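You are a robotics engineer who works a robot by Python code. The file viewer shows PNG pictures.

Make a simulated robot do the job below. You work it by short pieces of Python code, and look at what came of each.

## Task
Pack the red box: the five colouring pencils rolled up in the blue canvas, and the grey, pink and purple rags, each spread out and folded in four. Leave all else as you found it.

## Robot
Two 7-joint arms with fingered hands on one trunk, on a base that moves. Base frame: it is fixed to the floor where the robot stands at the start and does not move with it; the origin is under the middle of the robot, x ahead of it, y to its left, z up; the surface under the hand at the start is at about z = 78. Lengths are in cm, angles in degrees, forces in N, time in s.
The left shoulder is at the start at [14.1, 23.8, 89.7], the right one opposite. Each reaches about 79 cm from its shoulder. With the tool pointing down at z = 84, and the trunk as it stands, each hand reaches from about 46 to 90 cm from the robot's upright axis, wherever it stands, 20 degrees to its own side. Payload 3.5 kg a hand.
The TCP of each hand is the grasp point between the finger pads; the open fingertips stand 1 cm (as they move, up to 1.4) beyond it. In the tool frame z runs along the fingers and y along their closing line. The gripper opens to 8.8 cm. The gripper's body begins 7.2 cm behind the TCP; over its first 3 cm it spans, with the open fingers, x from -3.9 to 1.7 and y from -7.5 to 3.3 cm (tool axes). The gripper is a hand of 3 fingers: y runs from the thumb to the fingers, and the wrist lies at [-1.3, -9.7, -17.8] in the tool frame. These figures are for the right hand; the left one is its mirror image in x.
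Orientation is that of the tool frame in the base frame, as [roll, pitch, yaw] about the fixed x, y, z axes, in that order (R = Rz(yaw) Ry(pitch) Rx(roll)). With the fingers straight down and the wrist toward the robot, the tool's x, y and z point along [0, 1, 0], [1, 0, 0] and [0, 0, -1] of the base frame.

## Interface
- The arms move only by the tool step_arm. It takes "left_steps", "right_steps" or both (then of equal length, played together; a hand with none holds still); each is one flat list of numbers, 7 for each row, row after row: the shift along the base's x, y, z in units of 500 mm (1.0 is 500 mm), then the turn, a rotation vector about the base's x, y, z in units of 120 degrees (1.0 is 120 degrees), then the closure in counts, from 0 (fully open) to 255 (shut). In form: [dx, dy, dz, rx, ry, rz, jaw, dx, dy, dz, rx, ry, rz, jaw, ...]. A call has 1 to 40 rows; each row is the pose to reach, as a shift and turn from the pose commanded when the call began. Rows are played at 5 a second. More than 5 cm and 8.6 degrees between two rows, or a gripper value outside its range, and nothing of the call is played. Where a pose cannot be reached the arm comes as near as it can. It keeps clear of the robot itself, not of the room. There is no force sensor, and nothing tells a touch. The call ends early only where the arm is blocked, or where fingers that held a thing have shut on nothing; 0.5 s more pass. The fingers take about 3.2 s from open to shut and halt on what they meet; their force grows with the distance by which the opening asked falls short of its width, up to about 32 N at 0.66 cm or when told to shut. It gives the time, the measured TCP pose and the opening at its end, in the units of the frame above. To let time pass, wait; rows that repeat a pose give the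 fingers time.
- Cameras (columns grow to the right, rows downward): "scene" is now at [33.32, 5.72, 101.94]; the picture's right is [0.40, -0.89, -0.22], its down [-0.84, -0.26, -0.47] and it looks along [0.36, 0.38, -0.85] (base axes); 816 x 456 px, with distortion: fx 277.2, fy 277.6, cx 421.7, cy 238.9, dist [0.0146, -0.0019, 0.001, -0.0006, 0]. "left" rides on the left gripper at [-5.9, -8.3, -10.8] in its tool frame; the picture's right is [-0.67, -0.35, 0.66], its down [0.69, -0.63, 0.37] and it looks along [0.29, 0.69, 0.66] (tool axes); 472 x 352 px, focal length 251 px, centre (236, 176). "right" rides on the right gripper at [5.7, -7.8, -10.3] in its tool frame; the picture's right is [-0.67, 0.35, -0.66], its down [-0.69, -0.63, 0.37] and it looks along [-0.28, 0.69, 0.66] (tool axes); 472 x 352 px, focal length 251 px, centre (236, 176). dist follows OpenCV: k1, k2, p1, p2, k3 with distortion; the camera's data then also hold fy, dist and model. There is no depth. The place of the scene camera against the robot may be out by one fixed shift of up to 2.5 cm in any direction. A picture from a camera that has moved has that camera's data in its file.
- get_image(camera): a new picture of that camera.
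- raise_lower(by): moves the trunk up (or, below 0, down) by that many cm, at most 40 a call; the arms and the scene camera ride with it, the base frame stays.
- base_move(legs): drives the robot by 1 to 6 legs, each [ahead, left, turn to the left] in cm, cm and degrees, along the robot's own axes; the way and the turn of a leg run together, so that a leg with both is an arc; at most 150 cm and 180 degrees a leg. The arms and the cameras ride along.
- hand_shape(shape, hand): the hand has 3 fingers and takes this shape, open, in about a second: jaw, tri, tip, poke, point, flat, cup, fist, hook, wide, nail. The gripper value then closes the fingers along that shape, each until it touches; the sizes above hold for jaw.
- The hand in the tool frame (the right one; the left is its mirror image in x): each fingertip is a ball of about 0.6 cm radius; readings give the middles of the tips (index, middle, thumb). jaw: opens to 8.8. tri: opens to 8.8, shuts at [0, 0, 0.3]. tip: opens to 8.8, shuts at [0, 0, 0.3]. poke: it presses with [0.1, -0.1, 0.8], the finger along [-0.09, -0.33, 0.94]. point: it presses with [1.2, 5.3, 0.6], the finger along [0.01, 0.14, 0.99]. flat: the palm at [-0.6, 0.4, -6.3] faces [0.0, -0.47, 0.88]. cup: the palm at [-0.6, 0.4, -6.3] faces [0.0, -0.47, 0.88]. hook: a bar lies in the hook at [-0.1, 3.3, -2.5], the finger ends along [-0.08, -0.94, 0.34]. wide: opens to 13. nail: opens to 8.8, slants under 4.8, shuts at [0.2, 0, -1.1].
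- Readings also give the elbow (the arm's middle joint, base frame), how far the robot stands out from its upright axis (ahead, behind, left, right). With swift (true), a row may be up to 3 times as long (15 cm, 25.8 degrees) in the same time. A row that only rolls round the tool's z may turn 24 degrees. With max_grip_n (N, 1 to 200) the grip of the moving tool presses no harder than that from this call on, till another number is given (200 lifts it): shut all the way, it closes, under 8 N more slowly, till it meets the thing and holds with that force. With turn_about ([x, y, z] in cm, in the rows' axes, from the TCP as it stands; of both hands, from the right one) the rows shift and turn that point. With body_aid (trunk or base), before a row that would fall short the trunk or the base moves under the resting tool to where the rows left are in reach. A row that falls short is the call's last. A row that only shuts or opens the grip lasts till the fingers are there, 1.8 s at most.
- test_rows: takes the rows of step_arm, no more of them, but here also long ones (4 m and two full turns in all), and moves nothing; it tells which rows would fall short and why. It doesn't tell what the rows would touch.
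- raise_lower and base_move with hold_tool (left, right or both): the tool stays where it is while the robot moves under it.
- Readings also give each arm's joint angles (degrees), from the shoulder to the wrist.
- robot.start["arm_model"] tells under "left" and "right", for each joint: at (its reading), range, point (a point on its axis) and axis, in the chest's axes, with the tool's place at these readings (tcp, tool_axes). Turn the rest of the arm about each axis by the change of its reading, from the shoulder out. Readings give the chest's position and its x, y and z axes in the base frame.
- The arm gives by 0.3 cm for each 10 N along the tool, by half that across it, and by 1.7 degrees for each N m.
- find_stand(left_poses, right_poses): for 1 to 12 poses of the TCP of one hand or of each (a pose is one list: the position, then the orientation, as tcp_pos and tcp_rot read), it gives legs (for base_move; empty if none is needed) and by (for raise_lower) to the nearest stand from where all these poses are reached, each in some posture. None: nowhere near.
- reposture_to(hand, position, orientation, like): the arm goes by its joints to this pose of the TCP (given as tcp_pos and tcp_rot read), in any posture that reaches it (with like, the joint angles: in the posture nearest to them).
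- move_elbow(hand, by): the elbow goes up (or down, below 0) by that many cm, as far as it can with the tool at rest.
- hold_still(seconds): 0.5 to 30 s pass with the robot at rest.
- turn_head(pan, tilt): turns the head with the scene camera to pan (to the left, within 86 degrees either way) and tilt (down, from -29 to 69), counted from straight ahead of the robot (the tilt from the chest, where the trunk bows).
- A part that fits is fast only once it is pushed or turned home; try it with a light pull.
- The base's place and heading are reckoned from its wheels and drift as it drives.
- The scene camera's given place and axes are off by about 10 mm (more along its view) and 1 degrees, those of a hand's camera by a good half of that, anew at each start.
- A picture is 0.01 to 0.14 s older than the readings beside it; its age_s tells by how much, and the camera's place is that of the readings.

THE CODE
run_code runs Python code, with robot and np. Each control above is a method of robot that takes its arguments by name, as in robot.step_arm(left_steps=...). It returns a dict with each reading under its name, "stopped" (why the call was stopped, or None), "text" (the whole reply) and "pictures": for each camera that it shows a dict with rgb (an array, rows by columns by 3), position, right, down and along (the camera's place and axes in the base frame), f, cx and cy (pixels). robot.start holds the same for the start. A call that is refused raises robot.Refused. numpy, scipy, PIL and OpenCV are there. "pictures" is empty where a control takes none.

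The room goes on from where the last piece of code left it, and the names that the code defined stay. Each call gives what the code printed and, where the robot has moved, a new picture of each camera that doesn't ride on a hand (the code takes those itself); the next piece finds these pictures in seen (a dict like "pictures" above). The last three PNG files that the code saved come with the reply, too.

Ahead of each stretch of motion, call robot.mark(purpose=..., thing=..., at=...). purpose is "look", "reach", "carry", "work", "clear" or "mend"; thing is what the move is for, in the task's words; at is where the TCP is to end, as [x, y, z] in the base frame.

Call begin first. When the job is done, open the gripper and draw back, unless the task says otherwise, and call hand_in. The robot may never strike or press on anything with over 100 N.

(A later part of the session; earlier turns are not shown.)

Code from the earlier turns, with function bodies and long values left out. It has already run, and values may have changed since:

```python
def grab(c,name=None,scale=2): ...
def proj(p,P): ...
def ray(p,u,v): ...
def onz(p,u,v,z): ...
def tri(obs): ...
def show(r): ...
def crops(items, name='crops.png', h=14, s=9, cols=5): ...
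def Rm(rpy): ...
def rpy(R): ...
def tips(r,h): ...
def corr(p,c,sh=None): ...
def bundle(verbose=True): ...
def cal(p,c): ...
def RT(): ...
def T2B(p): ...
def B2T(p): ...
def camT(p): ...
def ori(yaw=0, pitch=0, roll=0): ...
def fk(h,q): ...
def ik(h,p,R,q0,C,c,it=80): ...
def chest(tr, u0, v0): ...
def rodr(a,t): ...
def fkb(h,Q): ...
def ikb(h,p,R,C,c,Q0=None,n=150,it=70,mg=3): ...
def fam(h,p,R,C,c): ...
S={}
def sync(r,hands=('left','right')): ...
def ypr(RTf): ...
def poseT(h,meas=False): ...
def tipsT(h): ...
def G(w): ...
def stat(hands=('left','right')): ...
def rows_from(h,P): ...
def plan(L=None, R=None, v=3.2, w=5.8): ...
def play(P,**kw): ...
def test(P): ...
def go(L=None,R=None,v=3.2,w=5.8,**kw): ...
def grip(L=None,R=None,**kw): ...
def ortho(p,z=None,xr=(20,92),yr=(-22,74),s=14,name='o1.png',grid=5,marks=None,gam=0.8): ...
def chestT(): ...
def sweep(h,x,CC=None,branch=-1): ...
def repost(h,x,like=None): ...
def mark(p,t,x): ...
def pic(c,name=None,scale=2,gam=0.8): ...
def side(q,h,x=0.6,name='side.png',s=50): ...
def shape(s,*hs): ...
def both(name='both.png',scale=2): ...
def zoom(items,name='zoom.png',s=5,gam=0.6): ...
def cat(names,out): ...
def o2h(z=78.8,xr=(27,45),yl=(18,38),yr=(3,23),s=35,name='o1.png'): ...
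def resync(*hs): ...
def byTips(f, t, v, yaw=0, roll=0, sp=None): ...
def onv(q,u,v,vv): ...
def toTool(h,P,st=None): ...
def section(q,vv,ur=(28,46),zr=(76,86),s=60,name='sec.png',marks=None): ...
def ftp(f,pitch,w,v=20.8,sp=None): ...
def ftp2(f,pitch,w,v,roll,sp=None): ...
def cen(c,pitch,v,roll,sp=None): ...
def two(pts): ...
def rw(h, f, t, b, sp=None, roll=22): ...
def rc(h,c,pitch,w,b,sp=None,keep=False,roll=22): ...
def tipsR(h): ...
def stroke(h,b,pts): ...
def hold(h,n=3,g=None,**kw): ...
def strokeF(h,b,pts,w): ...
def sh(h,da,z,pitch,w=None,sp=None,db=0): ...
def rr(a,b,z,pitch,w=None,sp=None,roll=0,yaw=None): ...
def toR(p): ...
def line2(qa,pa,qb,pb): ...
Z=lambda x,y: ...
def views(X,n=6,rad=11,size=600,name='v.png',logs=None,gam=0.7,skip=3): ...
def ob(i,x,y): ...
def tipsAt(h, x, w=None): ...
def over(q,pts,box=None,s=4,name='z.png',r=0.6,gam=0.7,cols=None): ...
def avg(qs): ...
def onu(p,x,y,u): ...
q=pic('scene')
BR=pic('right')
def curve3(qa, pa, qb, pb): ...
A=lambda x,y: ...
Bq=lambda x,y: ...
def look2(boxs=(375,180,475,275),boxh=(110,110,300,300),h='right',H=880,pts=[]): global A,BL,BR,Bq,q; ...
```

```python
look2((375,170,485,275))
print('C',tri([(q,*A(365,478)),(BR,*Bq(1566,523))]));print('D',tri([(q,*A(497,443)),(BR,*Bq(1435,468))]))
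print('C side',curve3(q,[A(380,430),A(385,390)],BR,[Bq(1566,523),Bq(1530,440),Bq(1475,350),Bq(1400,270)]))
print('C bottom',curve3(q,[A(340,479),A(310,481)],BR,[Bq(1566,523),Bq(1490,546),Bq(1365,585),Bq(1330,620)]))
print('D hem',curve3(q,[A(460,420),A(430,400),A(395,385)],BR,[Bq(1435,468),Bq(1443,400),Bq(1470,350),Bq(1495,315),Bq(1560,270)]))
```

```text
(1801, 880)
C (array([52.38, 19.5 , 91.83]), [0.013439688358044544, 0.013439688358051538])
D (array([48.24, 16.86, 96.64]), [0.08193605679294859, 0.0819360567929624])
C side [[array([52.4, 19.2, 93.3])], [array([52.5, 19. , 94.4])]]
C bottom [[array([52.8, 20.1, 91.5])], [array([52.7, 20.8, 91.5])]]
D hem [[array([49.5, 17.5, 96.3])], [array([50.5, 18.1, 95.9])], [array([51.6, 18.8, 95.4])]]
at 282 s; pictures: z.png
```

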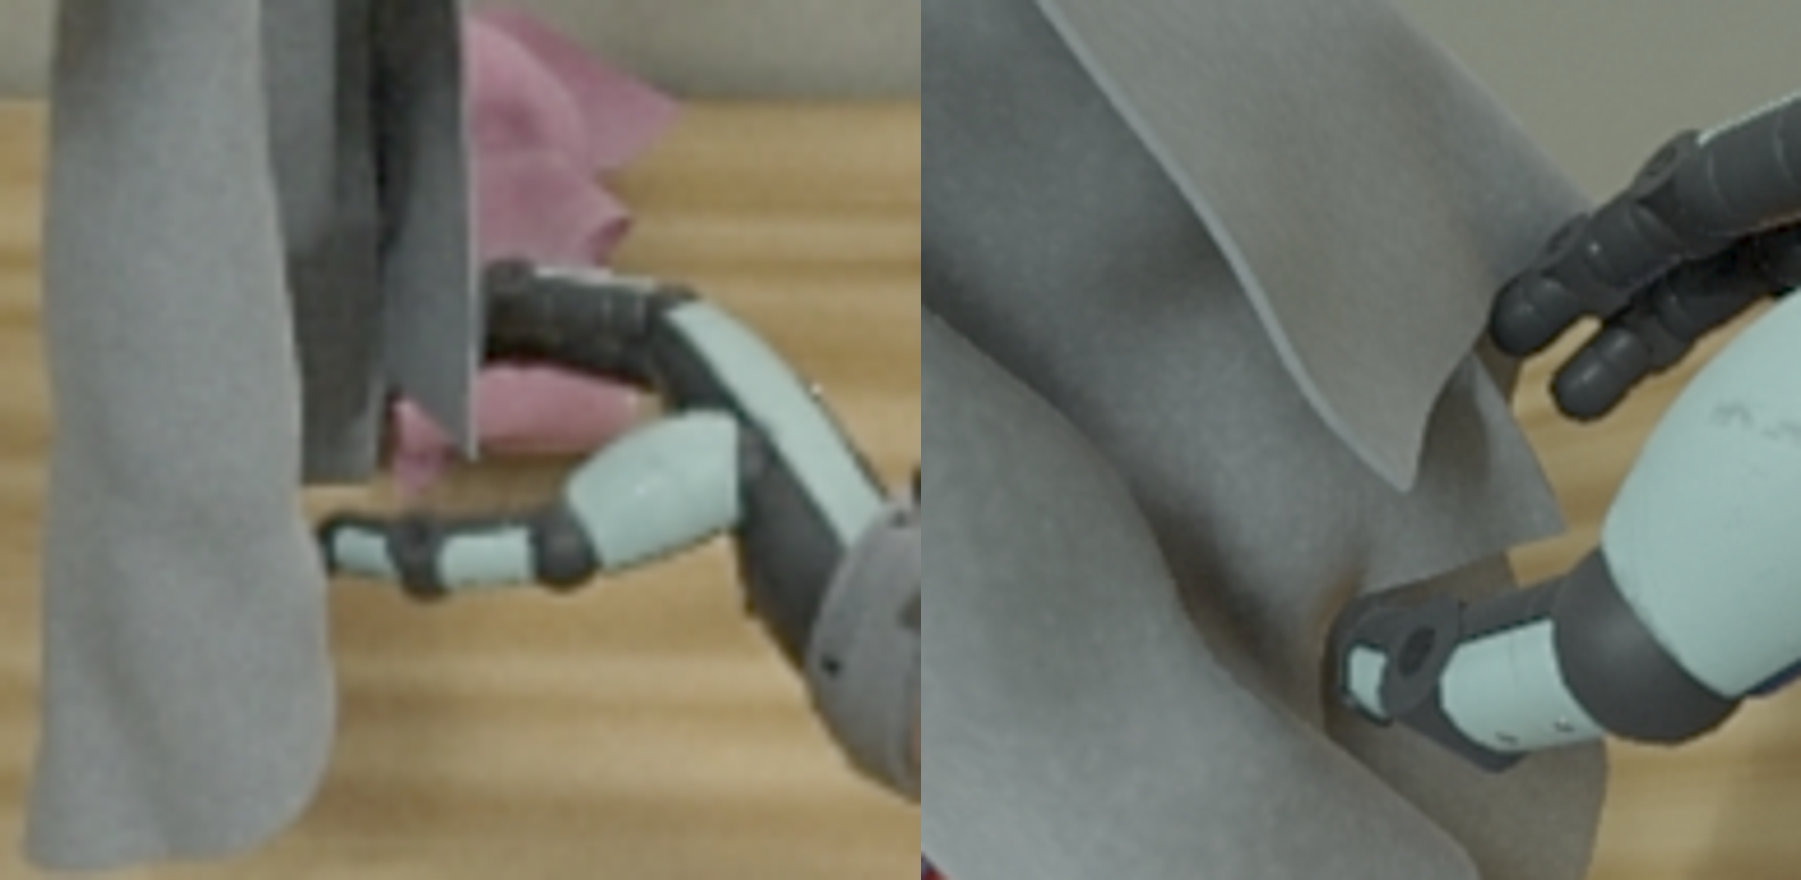

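```python
go(R=[(52.1,19.7,92.9,-5,0,80,4.0,0.8),(52.6,20.4,92.9,-5,0,80,3.0,0.8)])
grip(R=0,max_grip_n=20);stat(['right']);print(S['right_fingertips']);look2((375,170,485,275))
```

```text
right meas [52.62 20.3  93.03 -5.13 -0.3  79.8 ] cmd [52.6 20.4 92.9 -5.  -0.  80. ] w 0.0 q [ 45.  34. -38.  98.  47. -23.  96.] elb [ 21. -17.  91.]
t 284.7 trunk [-19.4, 26.0] stopped None
[[0.44, 0.35, 0.42], [-1.12, -0.21, 0.38], [-0.12, -0.58, 0.28]]
(1801, 880)
at 285 s; pictures: scene, z.png
```

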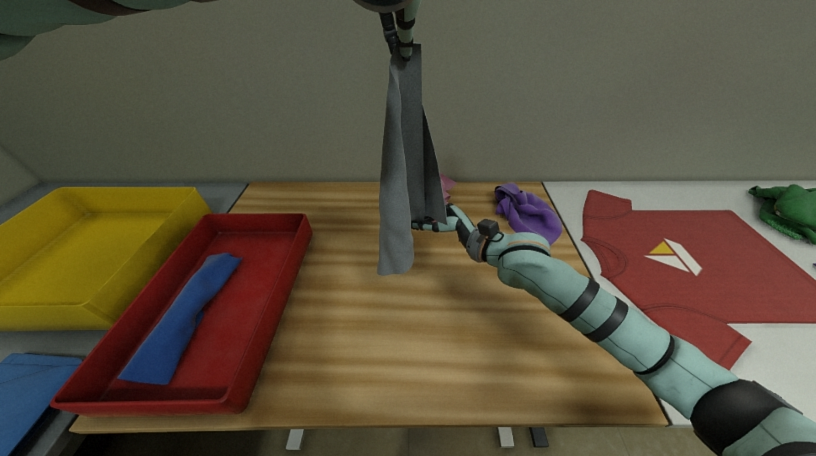

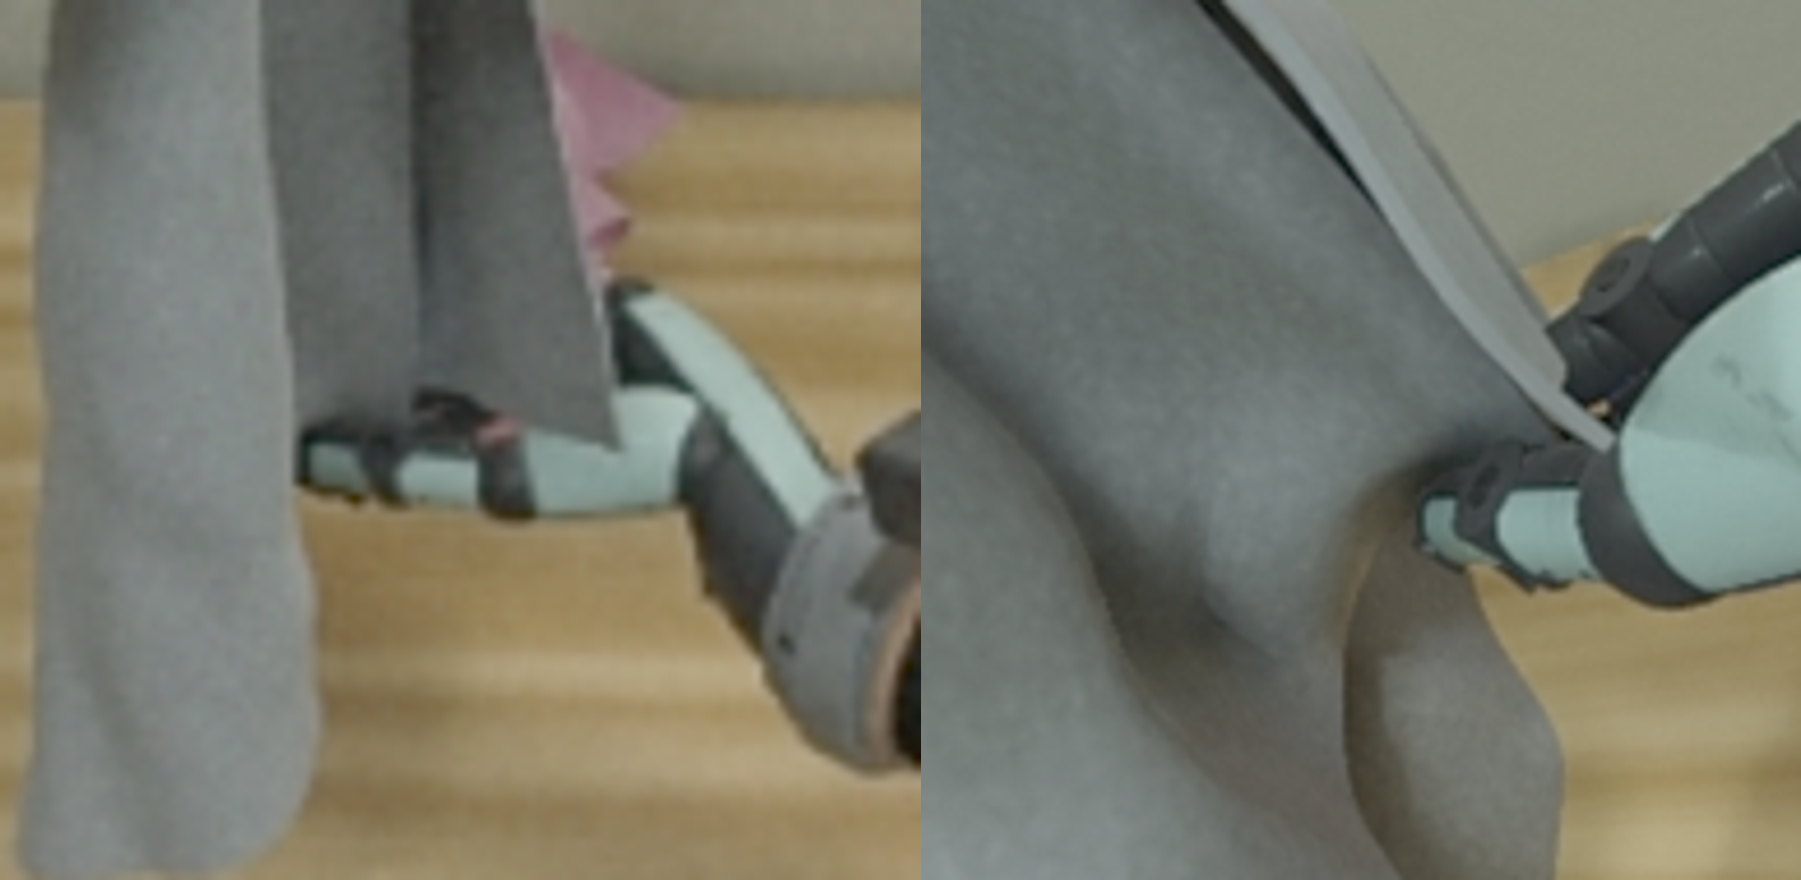

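```python
Lw=[(52,24,120.5,10,30,-14,None),(53,30,117,2,30,-17,None),(56,34.7,110,-4,30,-20,None)]
Rw=[(47,16,94.8,-5,4,70,None),(49,10,99,-2,14,50,None),(56,7.4,110,4,30,22,None)]
P=plan(Lw,Rw);t=test(P);print(len(P['left']),t,np.round(np.linalg.norm(P['left'][:,:3]-P['right'][:,:3],axis=1),1))
if t.startswith('every'):
    mark('work','grey rag',Rw[-1])
    play(P);stat()
    q=pic('scene','s.png');BL,BR=both('b.png')
```

```text
12 every row is in reach
left fingertips at the last pose, as now bent (base frame): [[48.0, 45.2, 110.0], [47.8, 46.5, 109.3], [47.1, 45.4, 109.4]]
right fingertips at the last pose, as now bent (base frame): [[53.3, 19.6, 110.0], [53.7, 18.3, 109.4], [52.8, 18.9, 109.5]] [27.6 27.4 27.3 27.2 27.2 27.3 26.9 26.3 26.  26.2 26.8 27.3]
left meas [ 55.98  34.72 110.01  -3.8   30.19 -20.24] cmd [ 56.   34.7 110.   -4.   30.  -20. ] w 0.0 q [ 78.  70. -49. 112.  61. -58.  87.] elb [ 23.  66. 113.]
right meas [ 56.06   7.53 110.19   3.99  29.88  22.05] cmd [ 56.    7.4 110.    4.   30.   22. ] w 0.0 q [ 74.  62. -40. 111.  62. -66.  86.] elb [ 25. -24. 110.]
t 288.8 trunk [-19.4, 26.0] stopped None
at 290 s; pictures: scene, s.png, b.png
```

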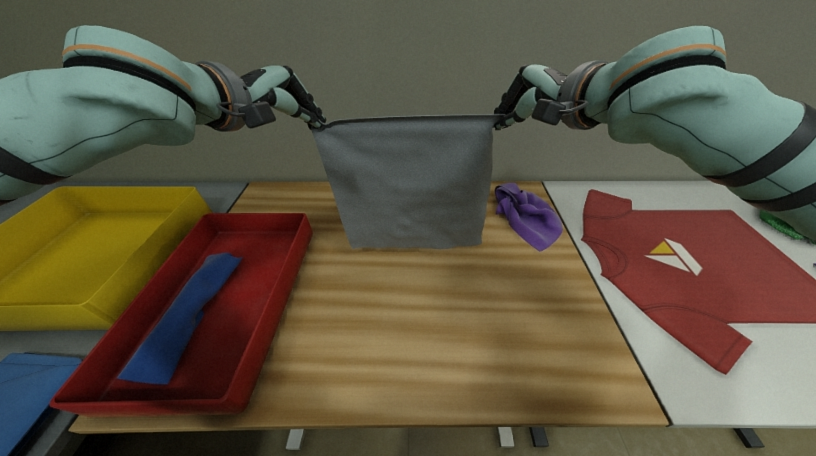

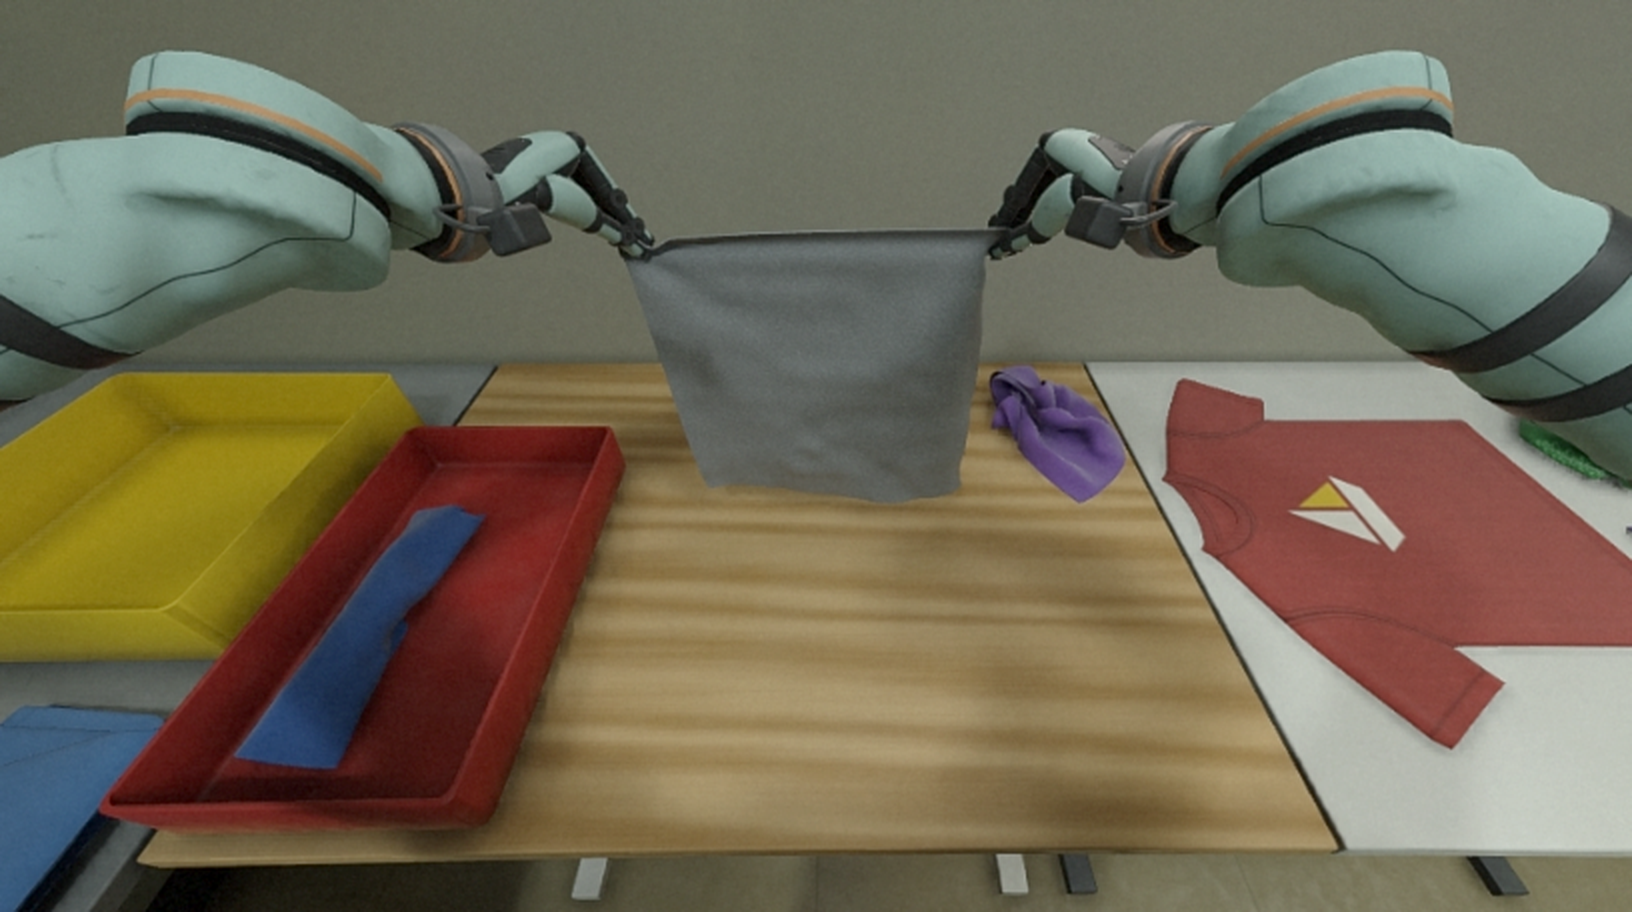

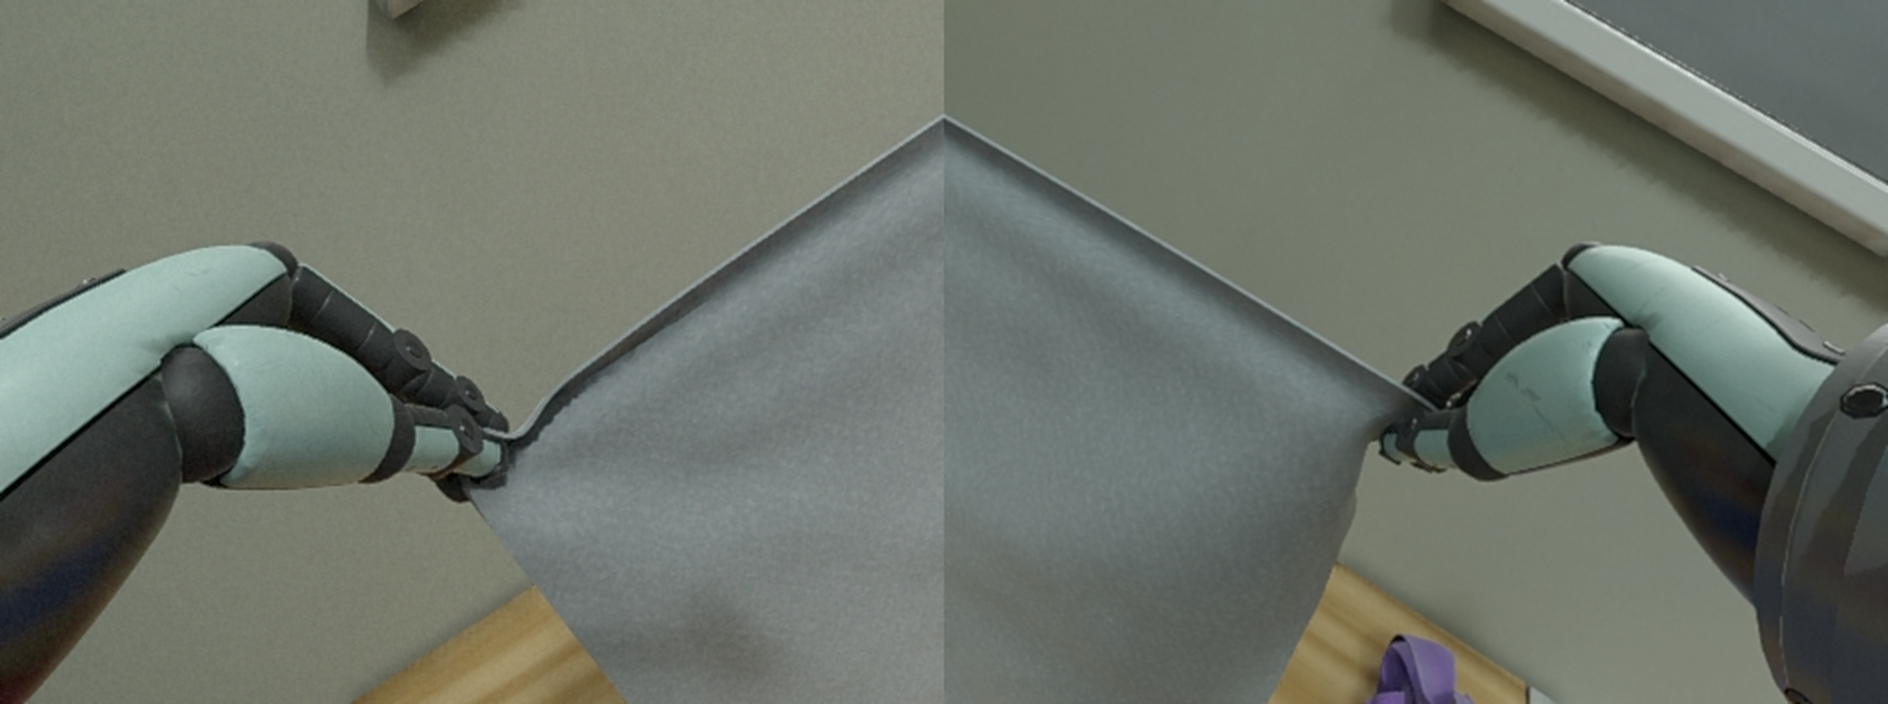

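```python
q=pic('scene')
for p in [(354,243.5),(480,245.5),(420,249)]: print([np.round(onu(q,*p,u),1) for u in (55,56.5,58)])
zoom([(q,(290,100,520,260))],'z.png',7)
def lay(vl,vr,u0,Lh,z1=79.9,drag=1.5):
    pts=[(u0,78+Lh+1.0,30,2.6),(u0-4,78+Lh-2.5,30,2.4),(u0-Lh/2-1.5,78+Lh/2,32,2.6),(u0-Lh+2.2,82.5,34,2.4),(u0-Lh-drag+1,z1,35,1.6)]
    return [(u,vl,z,-4,p,-20,None,s) for u,z,p,s in pts],[(u,vr,z,4,p,20,None,s) for u,z,p,s in pts]
Lw,Rw=lay(34.7,7.4,62.3,25.5);print(np.round(np.array([x[:3] for x in Lw],float),1))
P=plan(Lw,Rw);print(len(P['left']),test(P))
```

```text
[array([55. , 33.4, 84.5]), array([56.5, 33.9, 82.9]), array([58. , 34.4, 81.2])]
[array([55. ,  6.2, 83.6]), array([56.5,  5.7, 82. ]), array([58. ,  5.2, 80.4])]
[array([55. , 19.3, 82.6]), array([56.5, 19.2, 80.9]), array([58. , 19.2, 79.2])]
[[ 62.3  34.7 104.5]
 [ 58.3  34.7 101. ]
 [ 48.   34.7  90.8]
 [ 39.   34.7  82.5]
 [ 36.3  34.7  79.9]]
19 every row is in reach
left fingertips at the last pose, as now bent (base frame): [[28.8, 41.0, 80.0], [28.1, 42.3, 79.2], [28.3, 41.4, 79.6]]
right fingertips at the last pose, as now bent (base frame): [[34.0, 15.4, 80.0], [34.5, 14.1, 79.3], [33.7, 14.8, 79.4]]
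at 291 s; pictures: scene, z.png
```

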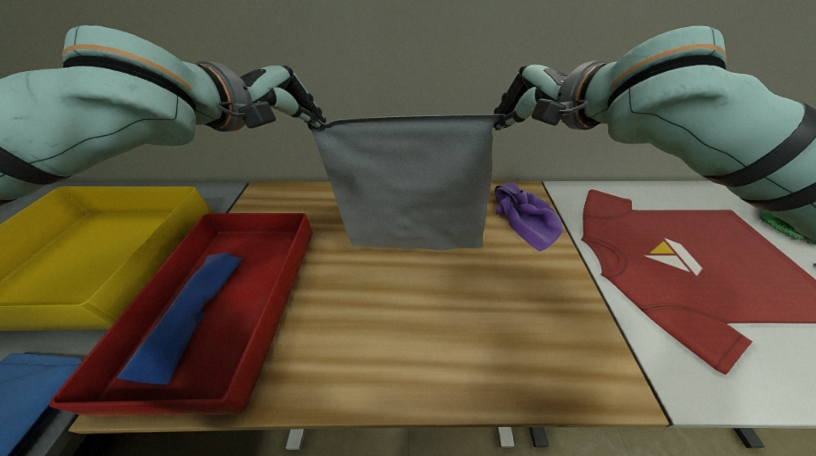

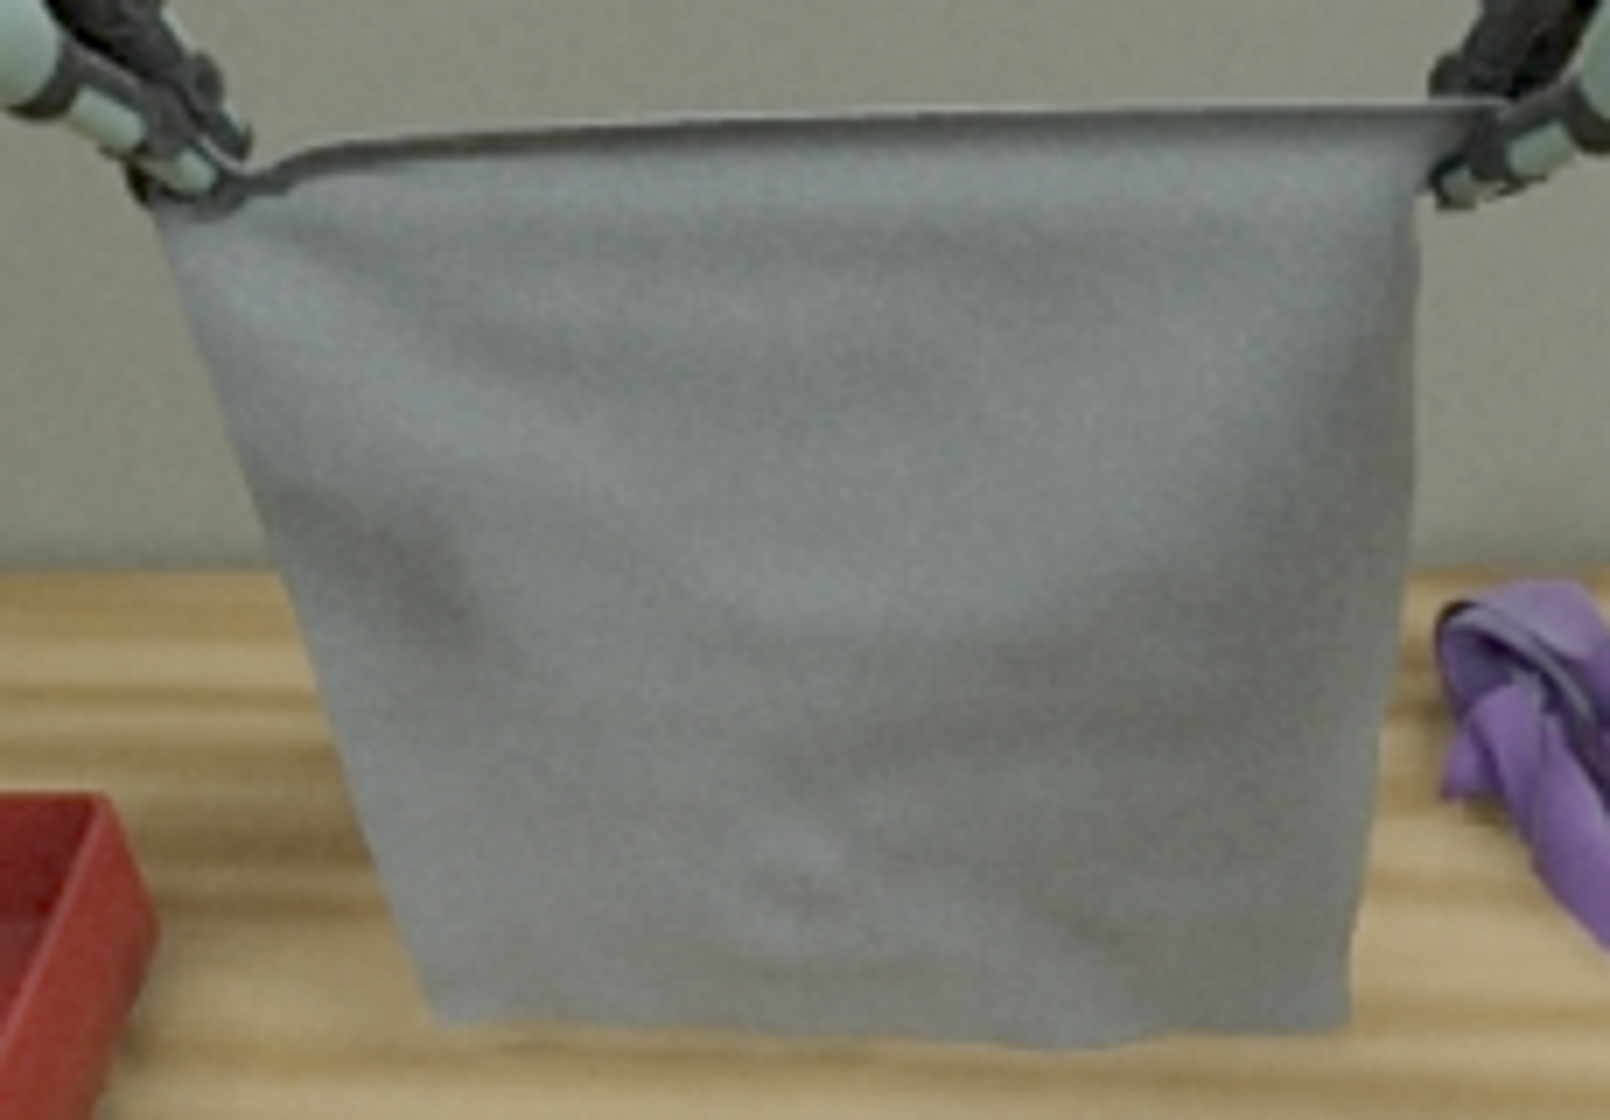

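```python
Lw,Rw=lay(34.7,7.4,62.6,27.8,z1=79.7)
P=plan(Lw,Rw);t=test(P);print(len(P['left']),t)
if t.startswith('every'):
    mark('work','grey rag',Rw[-1])
    play(P);stat();print(np.round(tipsT('left'),1),np.round(tipsT('right'),1))
    q=pic('scene');BL,BR=both('b.png');ortho(q,z=78.3,xr=(26,70),yr=(0,44),s=22,name='o1.png',grid=2)
```

```text
20 every row is in reach
left fingertips at the last pose, as now bent (base frame): [[26.8, 40.5, 79.8], [26.1, 41.9, 79.0], [26.3, 41.0, 79.4]]
right fingertips at the last pose, as now bent (base frame): [[32.1, 15.0, 79.8], [32.5, 13.7, 79.1], [31.8, 14.3, 79.2]]
left meas [ 34.12  34.68  79.71  -4.13  34.91 -20.01] cmd [ 34.3  34.7  79.7  -4.   35.  -20. ] w 0.0 q [ 10.  58. -49. 133. -27. -51. 113.] elb [ 4. 68. 93.]
right meas [34.31  7.44 79.8   3.94 34.83 19.87] cmd [34.3  7.4 79.7  4.  35.  20. ] w 0.0 q [ 11.  51. -49. 133. -23. -55. 106.] elb [  4. -26.  90.]
t 295.9 trunk [-19.4, 26.0] stopped None
[[34.6 34.  79.9]
 [34.2 35.5 79. ]
 [34.1 34.4 79.4]] [[34.5  8.  79.8]
 [34.7  6.6 79.1]
 [34.1  7.4 79.3]]
at 296 s; pictures: scene, b.png, o1.png
```

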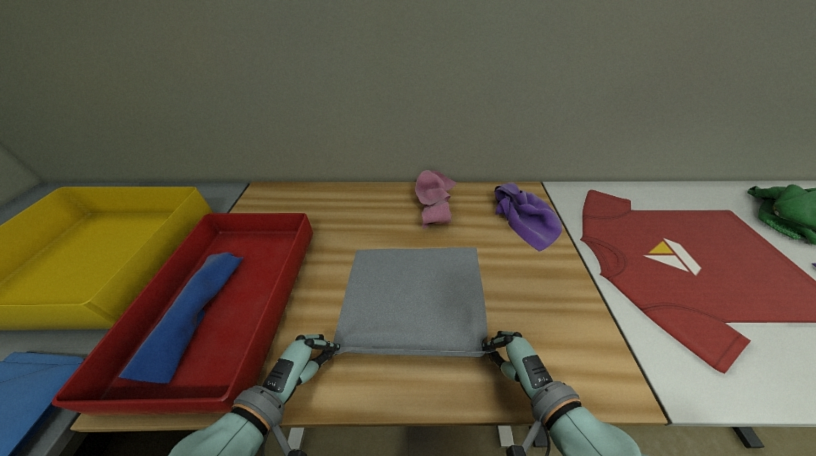

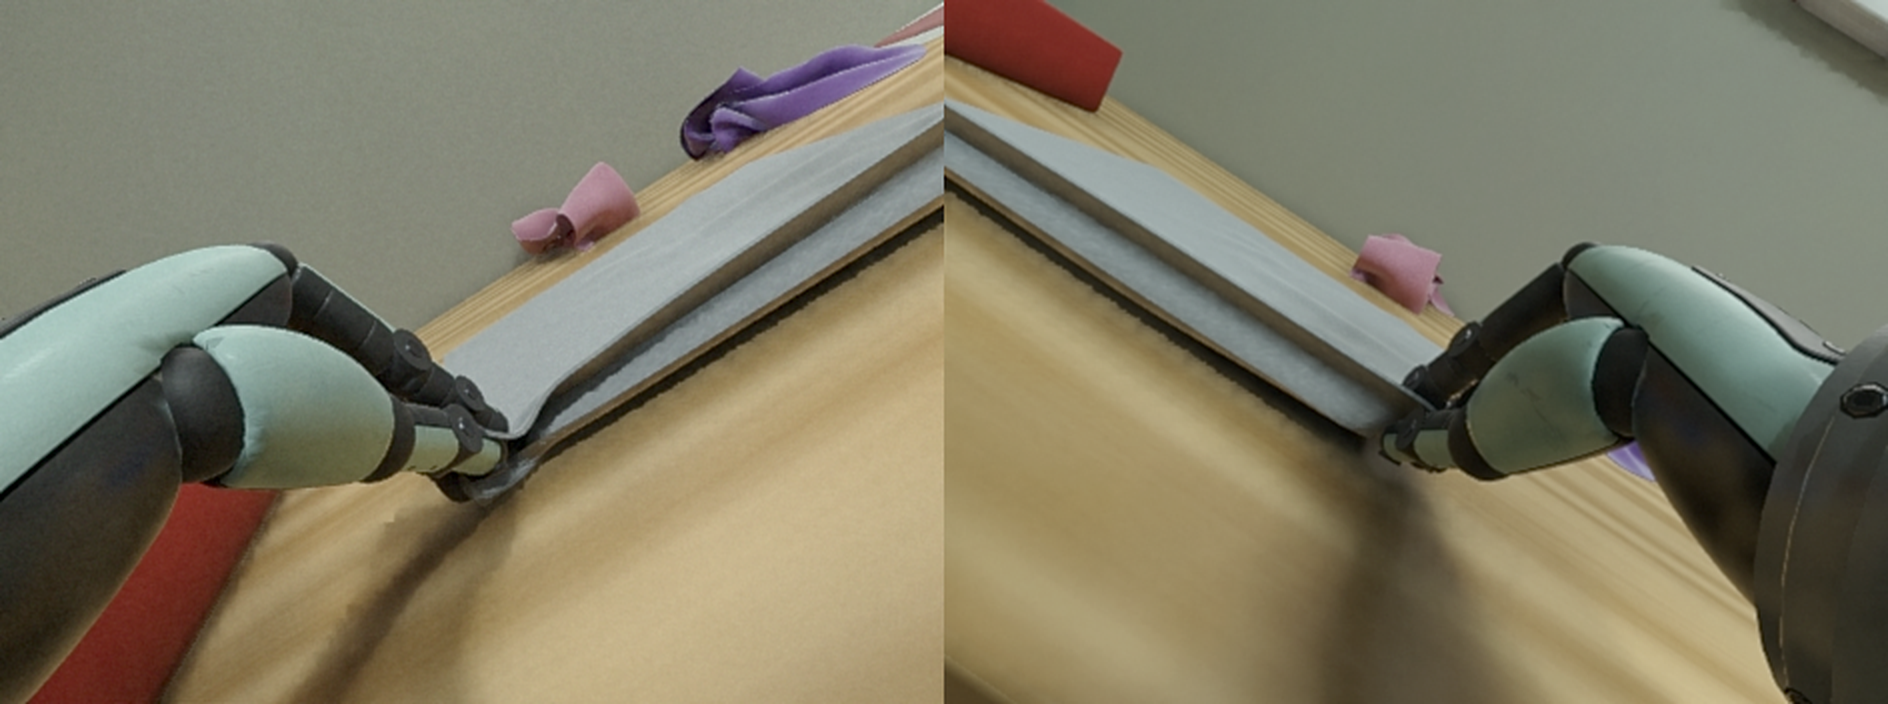

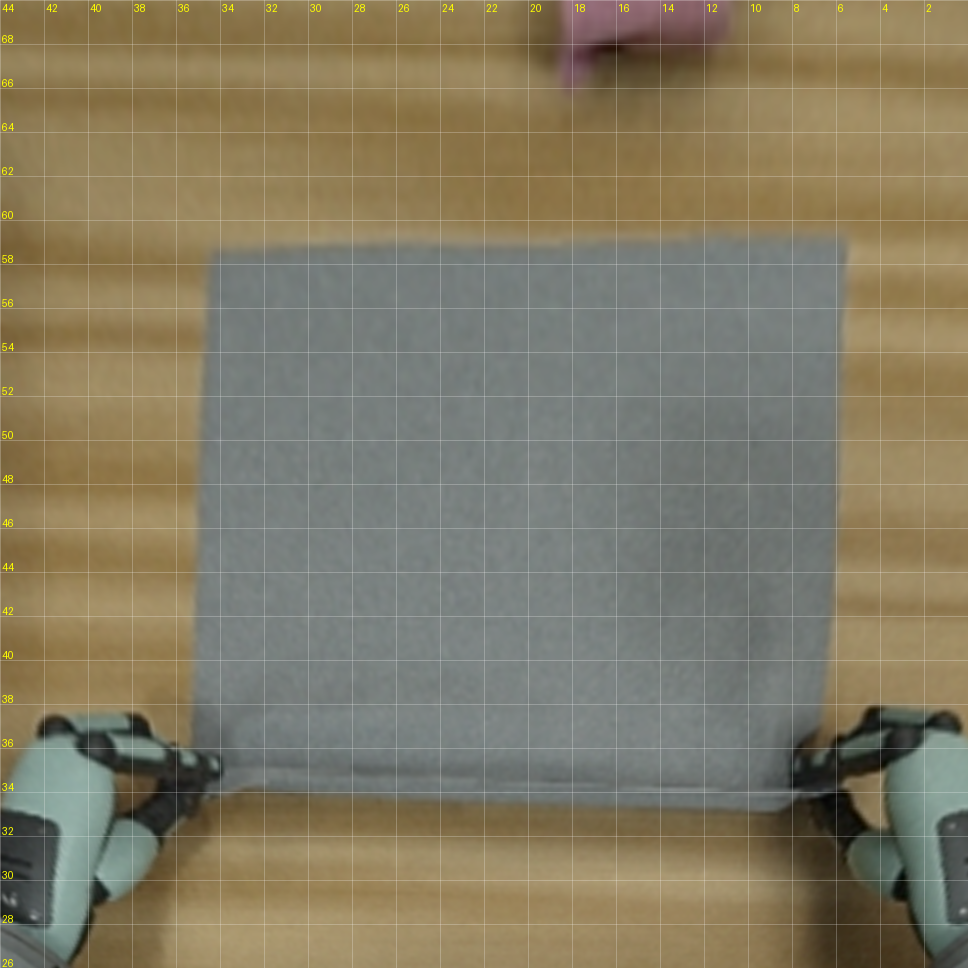

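```python
Lw=[(32.8,34.9,80.4,-4,33,-20,None,1.2),(31.0,35.0,79.8,-4,30,-20,None,1.2)];Rw=[(32.6,7.6,80.4,4,33,20,None,1.2),(30.8,7.7,79.8,4,30,20,None,1.2)]
P=plan(Lw,Rw);t=test(P);print(len(P['left']),t)
if t.startswith('every'):
    play(P);stat()
    q=pic('scene');BL,BR=both('b.png');ortho(q,z=78.3,xr=(26,70),yr=(0,44),s=22,name='o1.png',grid=2)
```

```text
4 every row is in reach
left fingertips at the last pose, as now bent (base frame): [[23.6, 40.2, 79.9], [22.9, 41.5, 79.1], [23.0, 40.5, 79.6]]
right fingertips at the last pose, as now bent (base frame): [[28.6, 14.6, 79.9], [29.0, 13.3, 79.2], [28.2, 13.9, 79.3]]
left meas [ 30.89  34.98  79.79  -4.24  30.09 -20.22] cmd [ 31.   35.   79.8  -4.   30.  -20. ] w 0.0 q [  7.  61. -49. 139. -21. -54. 111.] elb [ 2. 69. 94.]
right meas [30.89  7.78 79.85  4.04 30.3  19.56] cmd [30.8  7.7 79.8  4.  30.  20. ] w 0.0 q [  8.  51. -50. 139. -18. -60. 102.] elb [  2. -26.  90.]
t 297.1 trunk [-19.4, 26.0] stopped None
at 297 s; pictures: scene, b.png, o1.png
```

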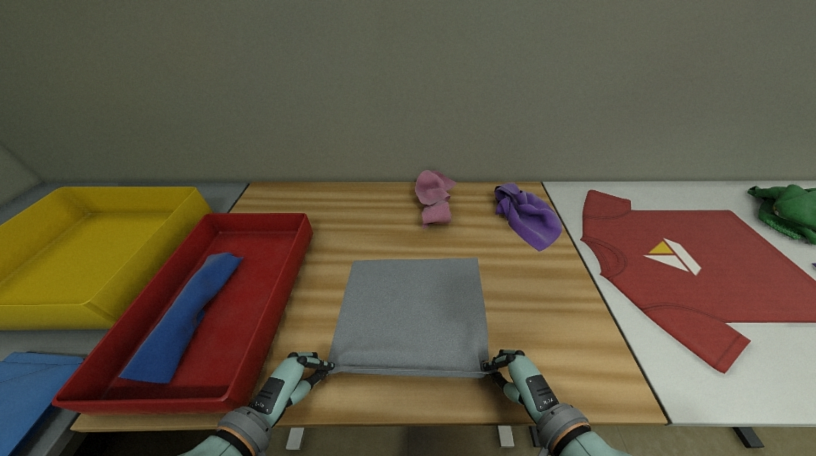

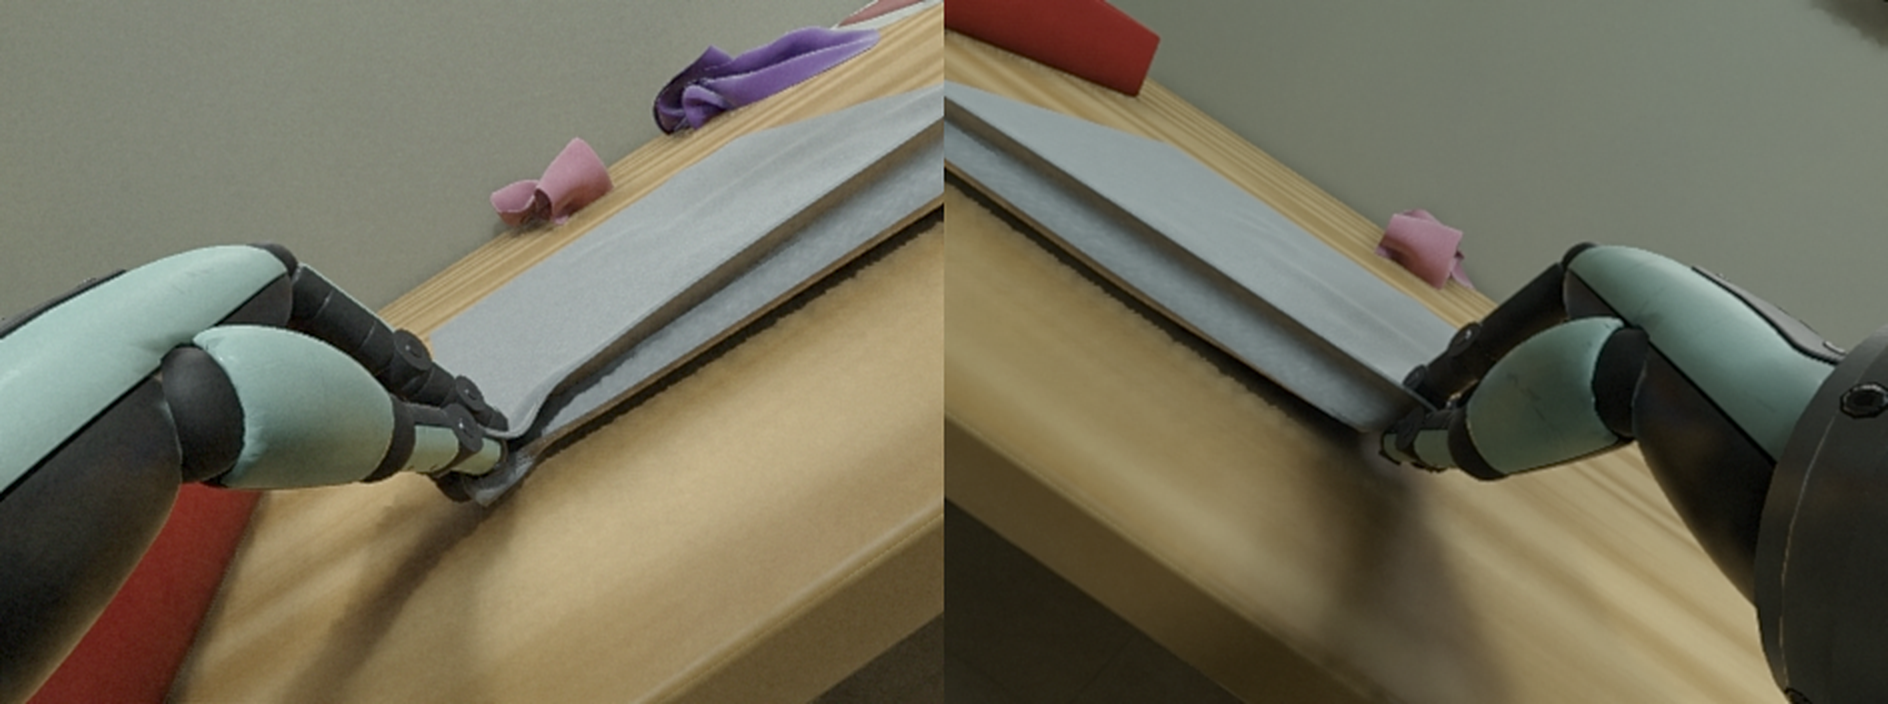

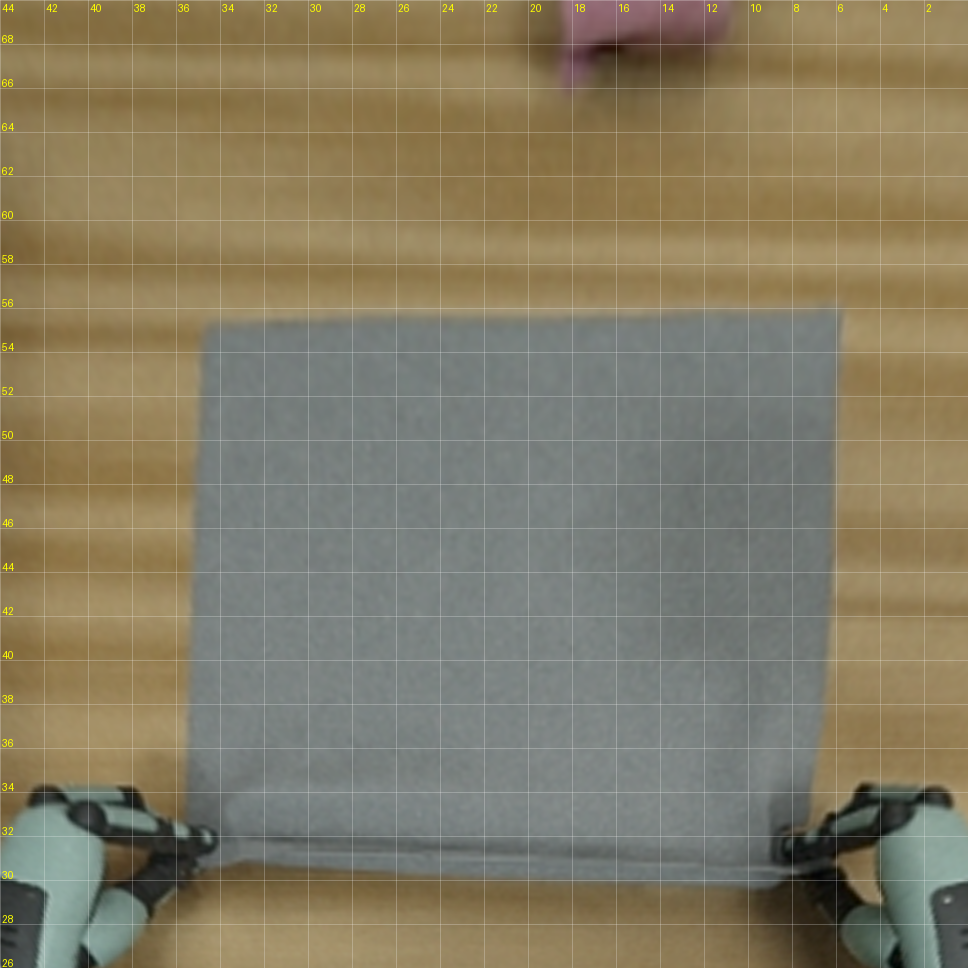

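```python
Lw=[(31.0,35.2,80.2,-4,28,-20,2.2,1.2),(30.8,38.3,80.6,-4,24,-20,2.6,1.5),(36,38.5,85,-3,15,-12,2.8),(51,34,84,0,2,0,2.8)]
Rw=[(30.8,7.5,80.2,4,28,20,2.2,1.2),(30.6,4.3,80.6,4,24,20,2.6,1.5),(36,4,85,3,15,12,2.8),(51.5,7,84,0,2,0,2.8)]
P=plan(Lw,Rw);t=test(P);print(len(P['left']),t)
if t.startswith('every'):
    mark('clear','grey rag',Lw[1]);go(Lw[:2],Rw[:2])
    q0=pic('scene');ortho(q0,z=78.3,xr=(24,62),yr=(0,42),s=22,name='o1.png',grid=2);BL,BR=both('b.png')
```

```text
13 every row is in reach
left fingertips at the last pose, as now bent (base frame): [[43.3, 43.5, 83.6], [42.2, 44.8, 83.7], [42.7, 43.8, 83.7]]
right fingertips at the last pose, as now bent (base frame): [[49.0, 18.1, 83.8], [49.0, 16.6, 83.7], [48.4, 17.4, 83.8]]
at 299 s; pictures: scene, o1.png, b.png
```

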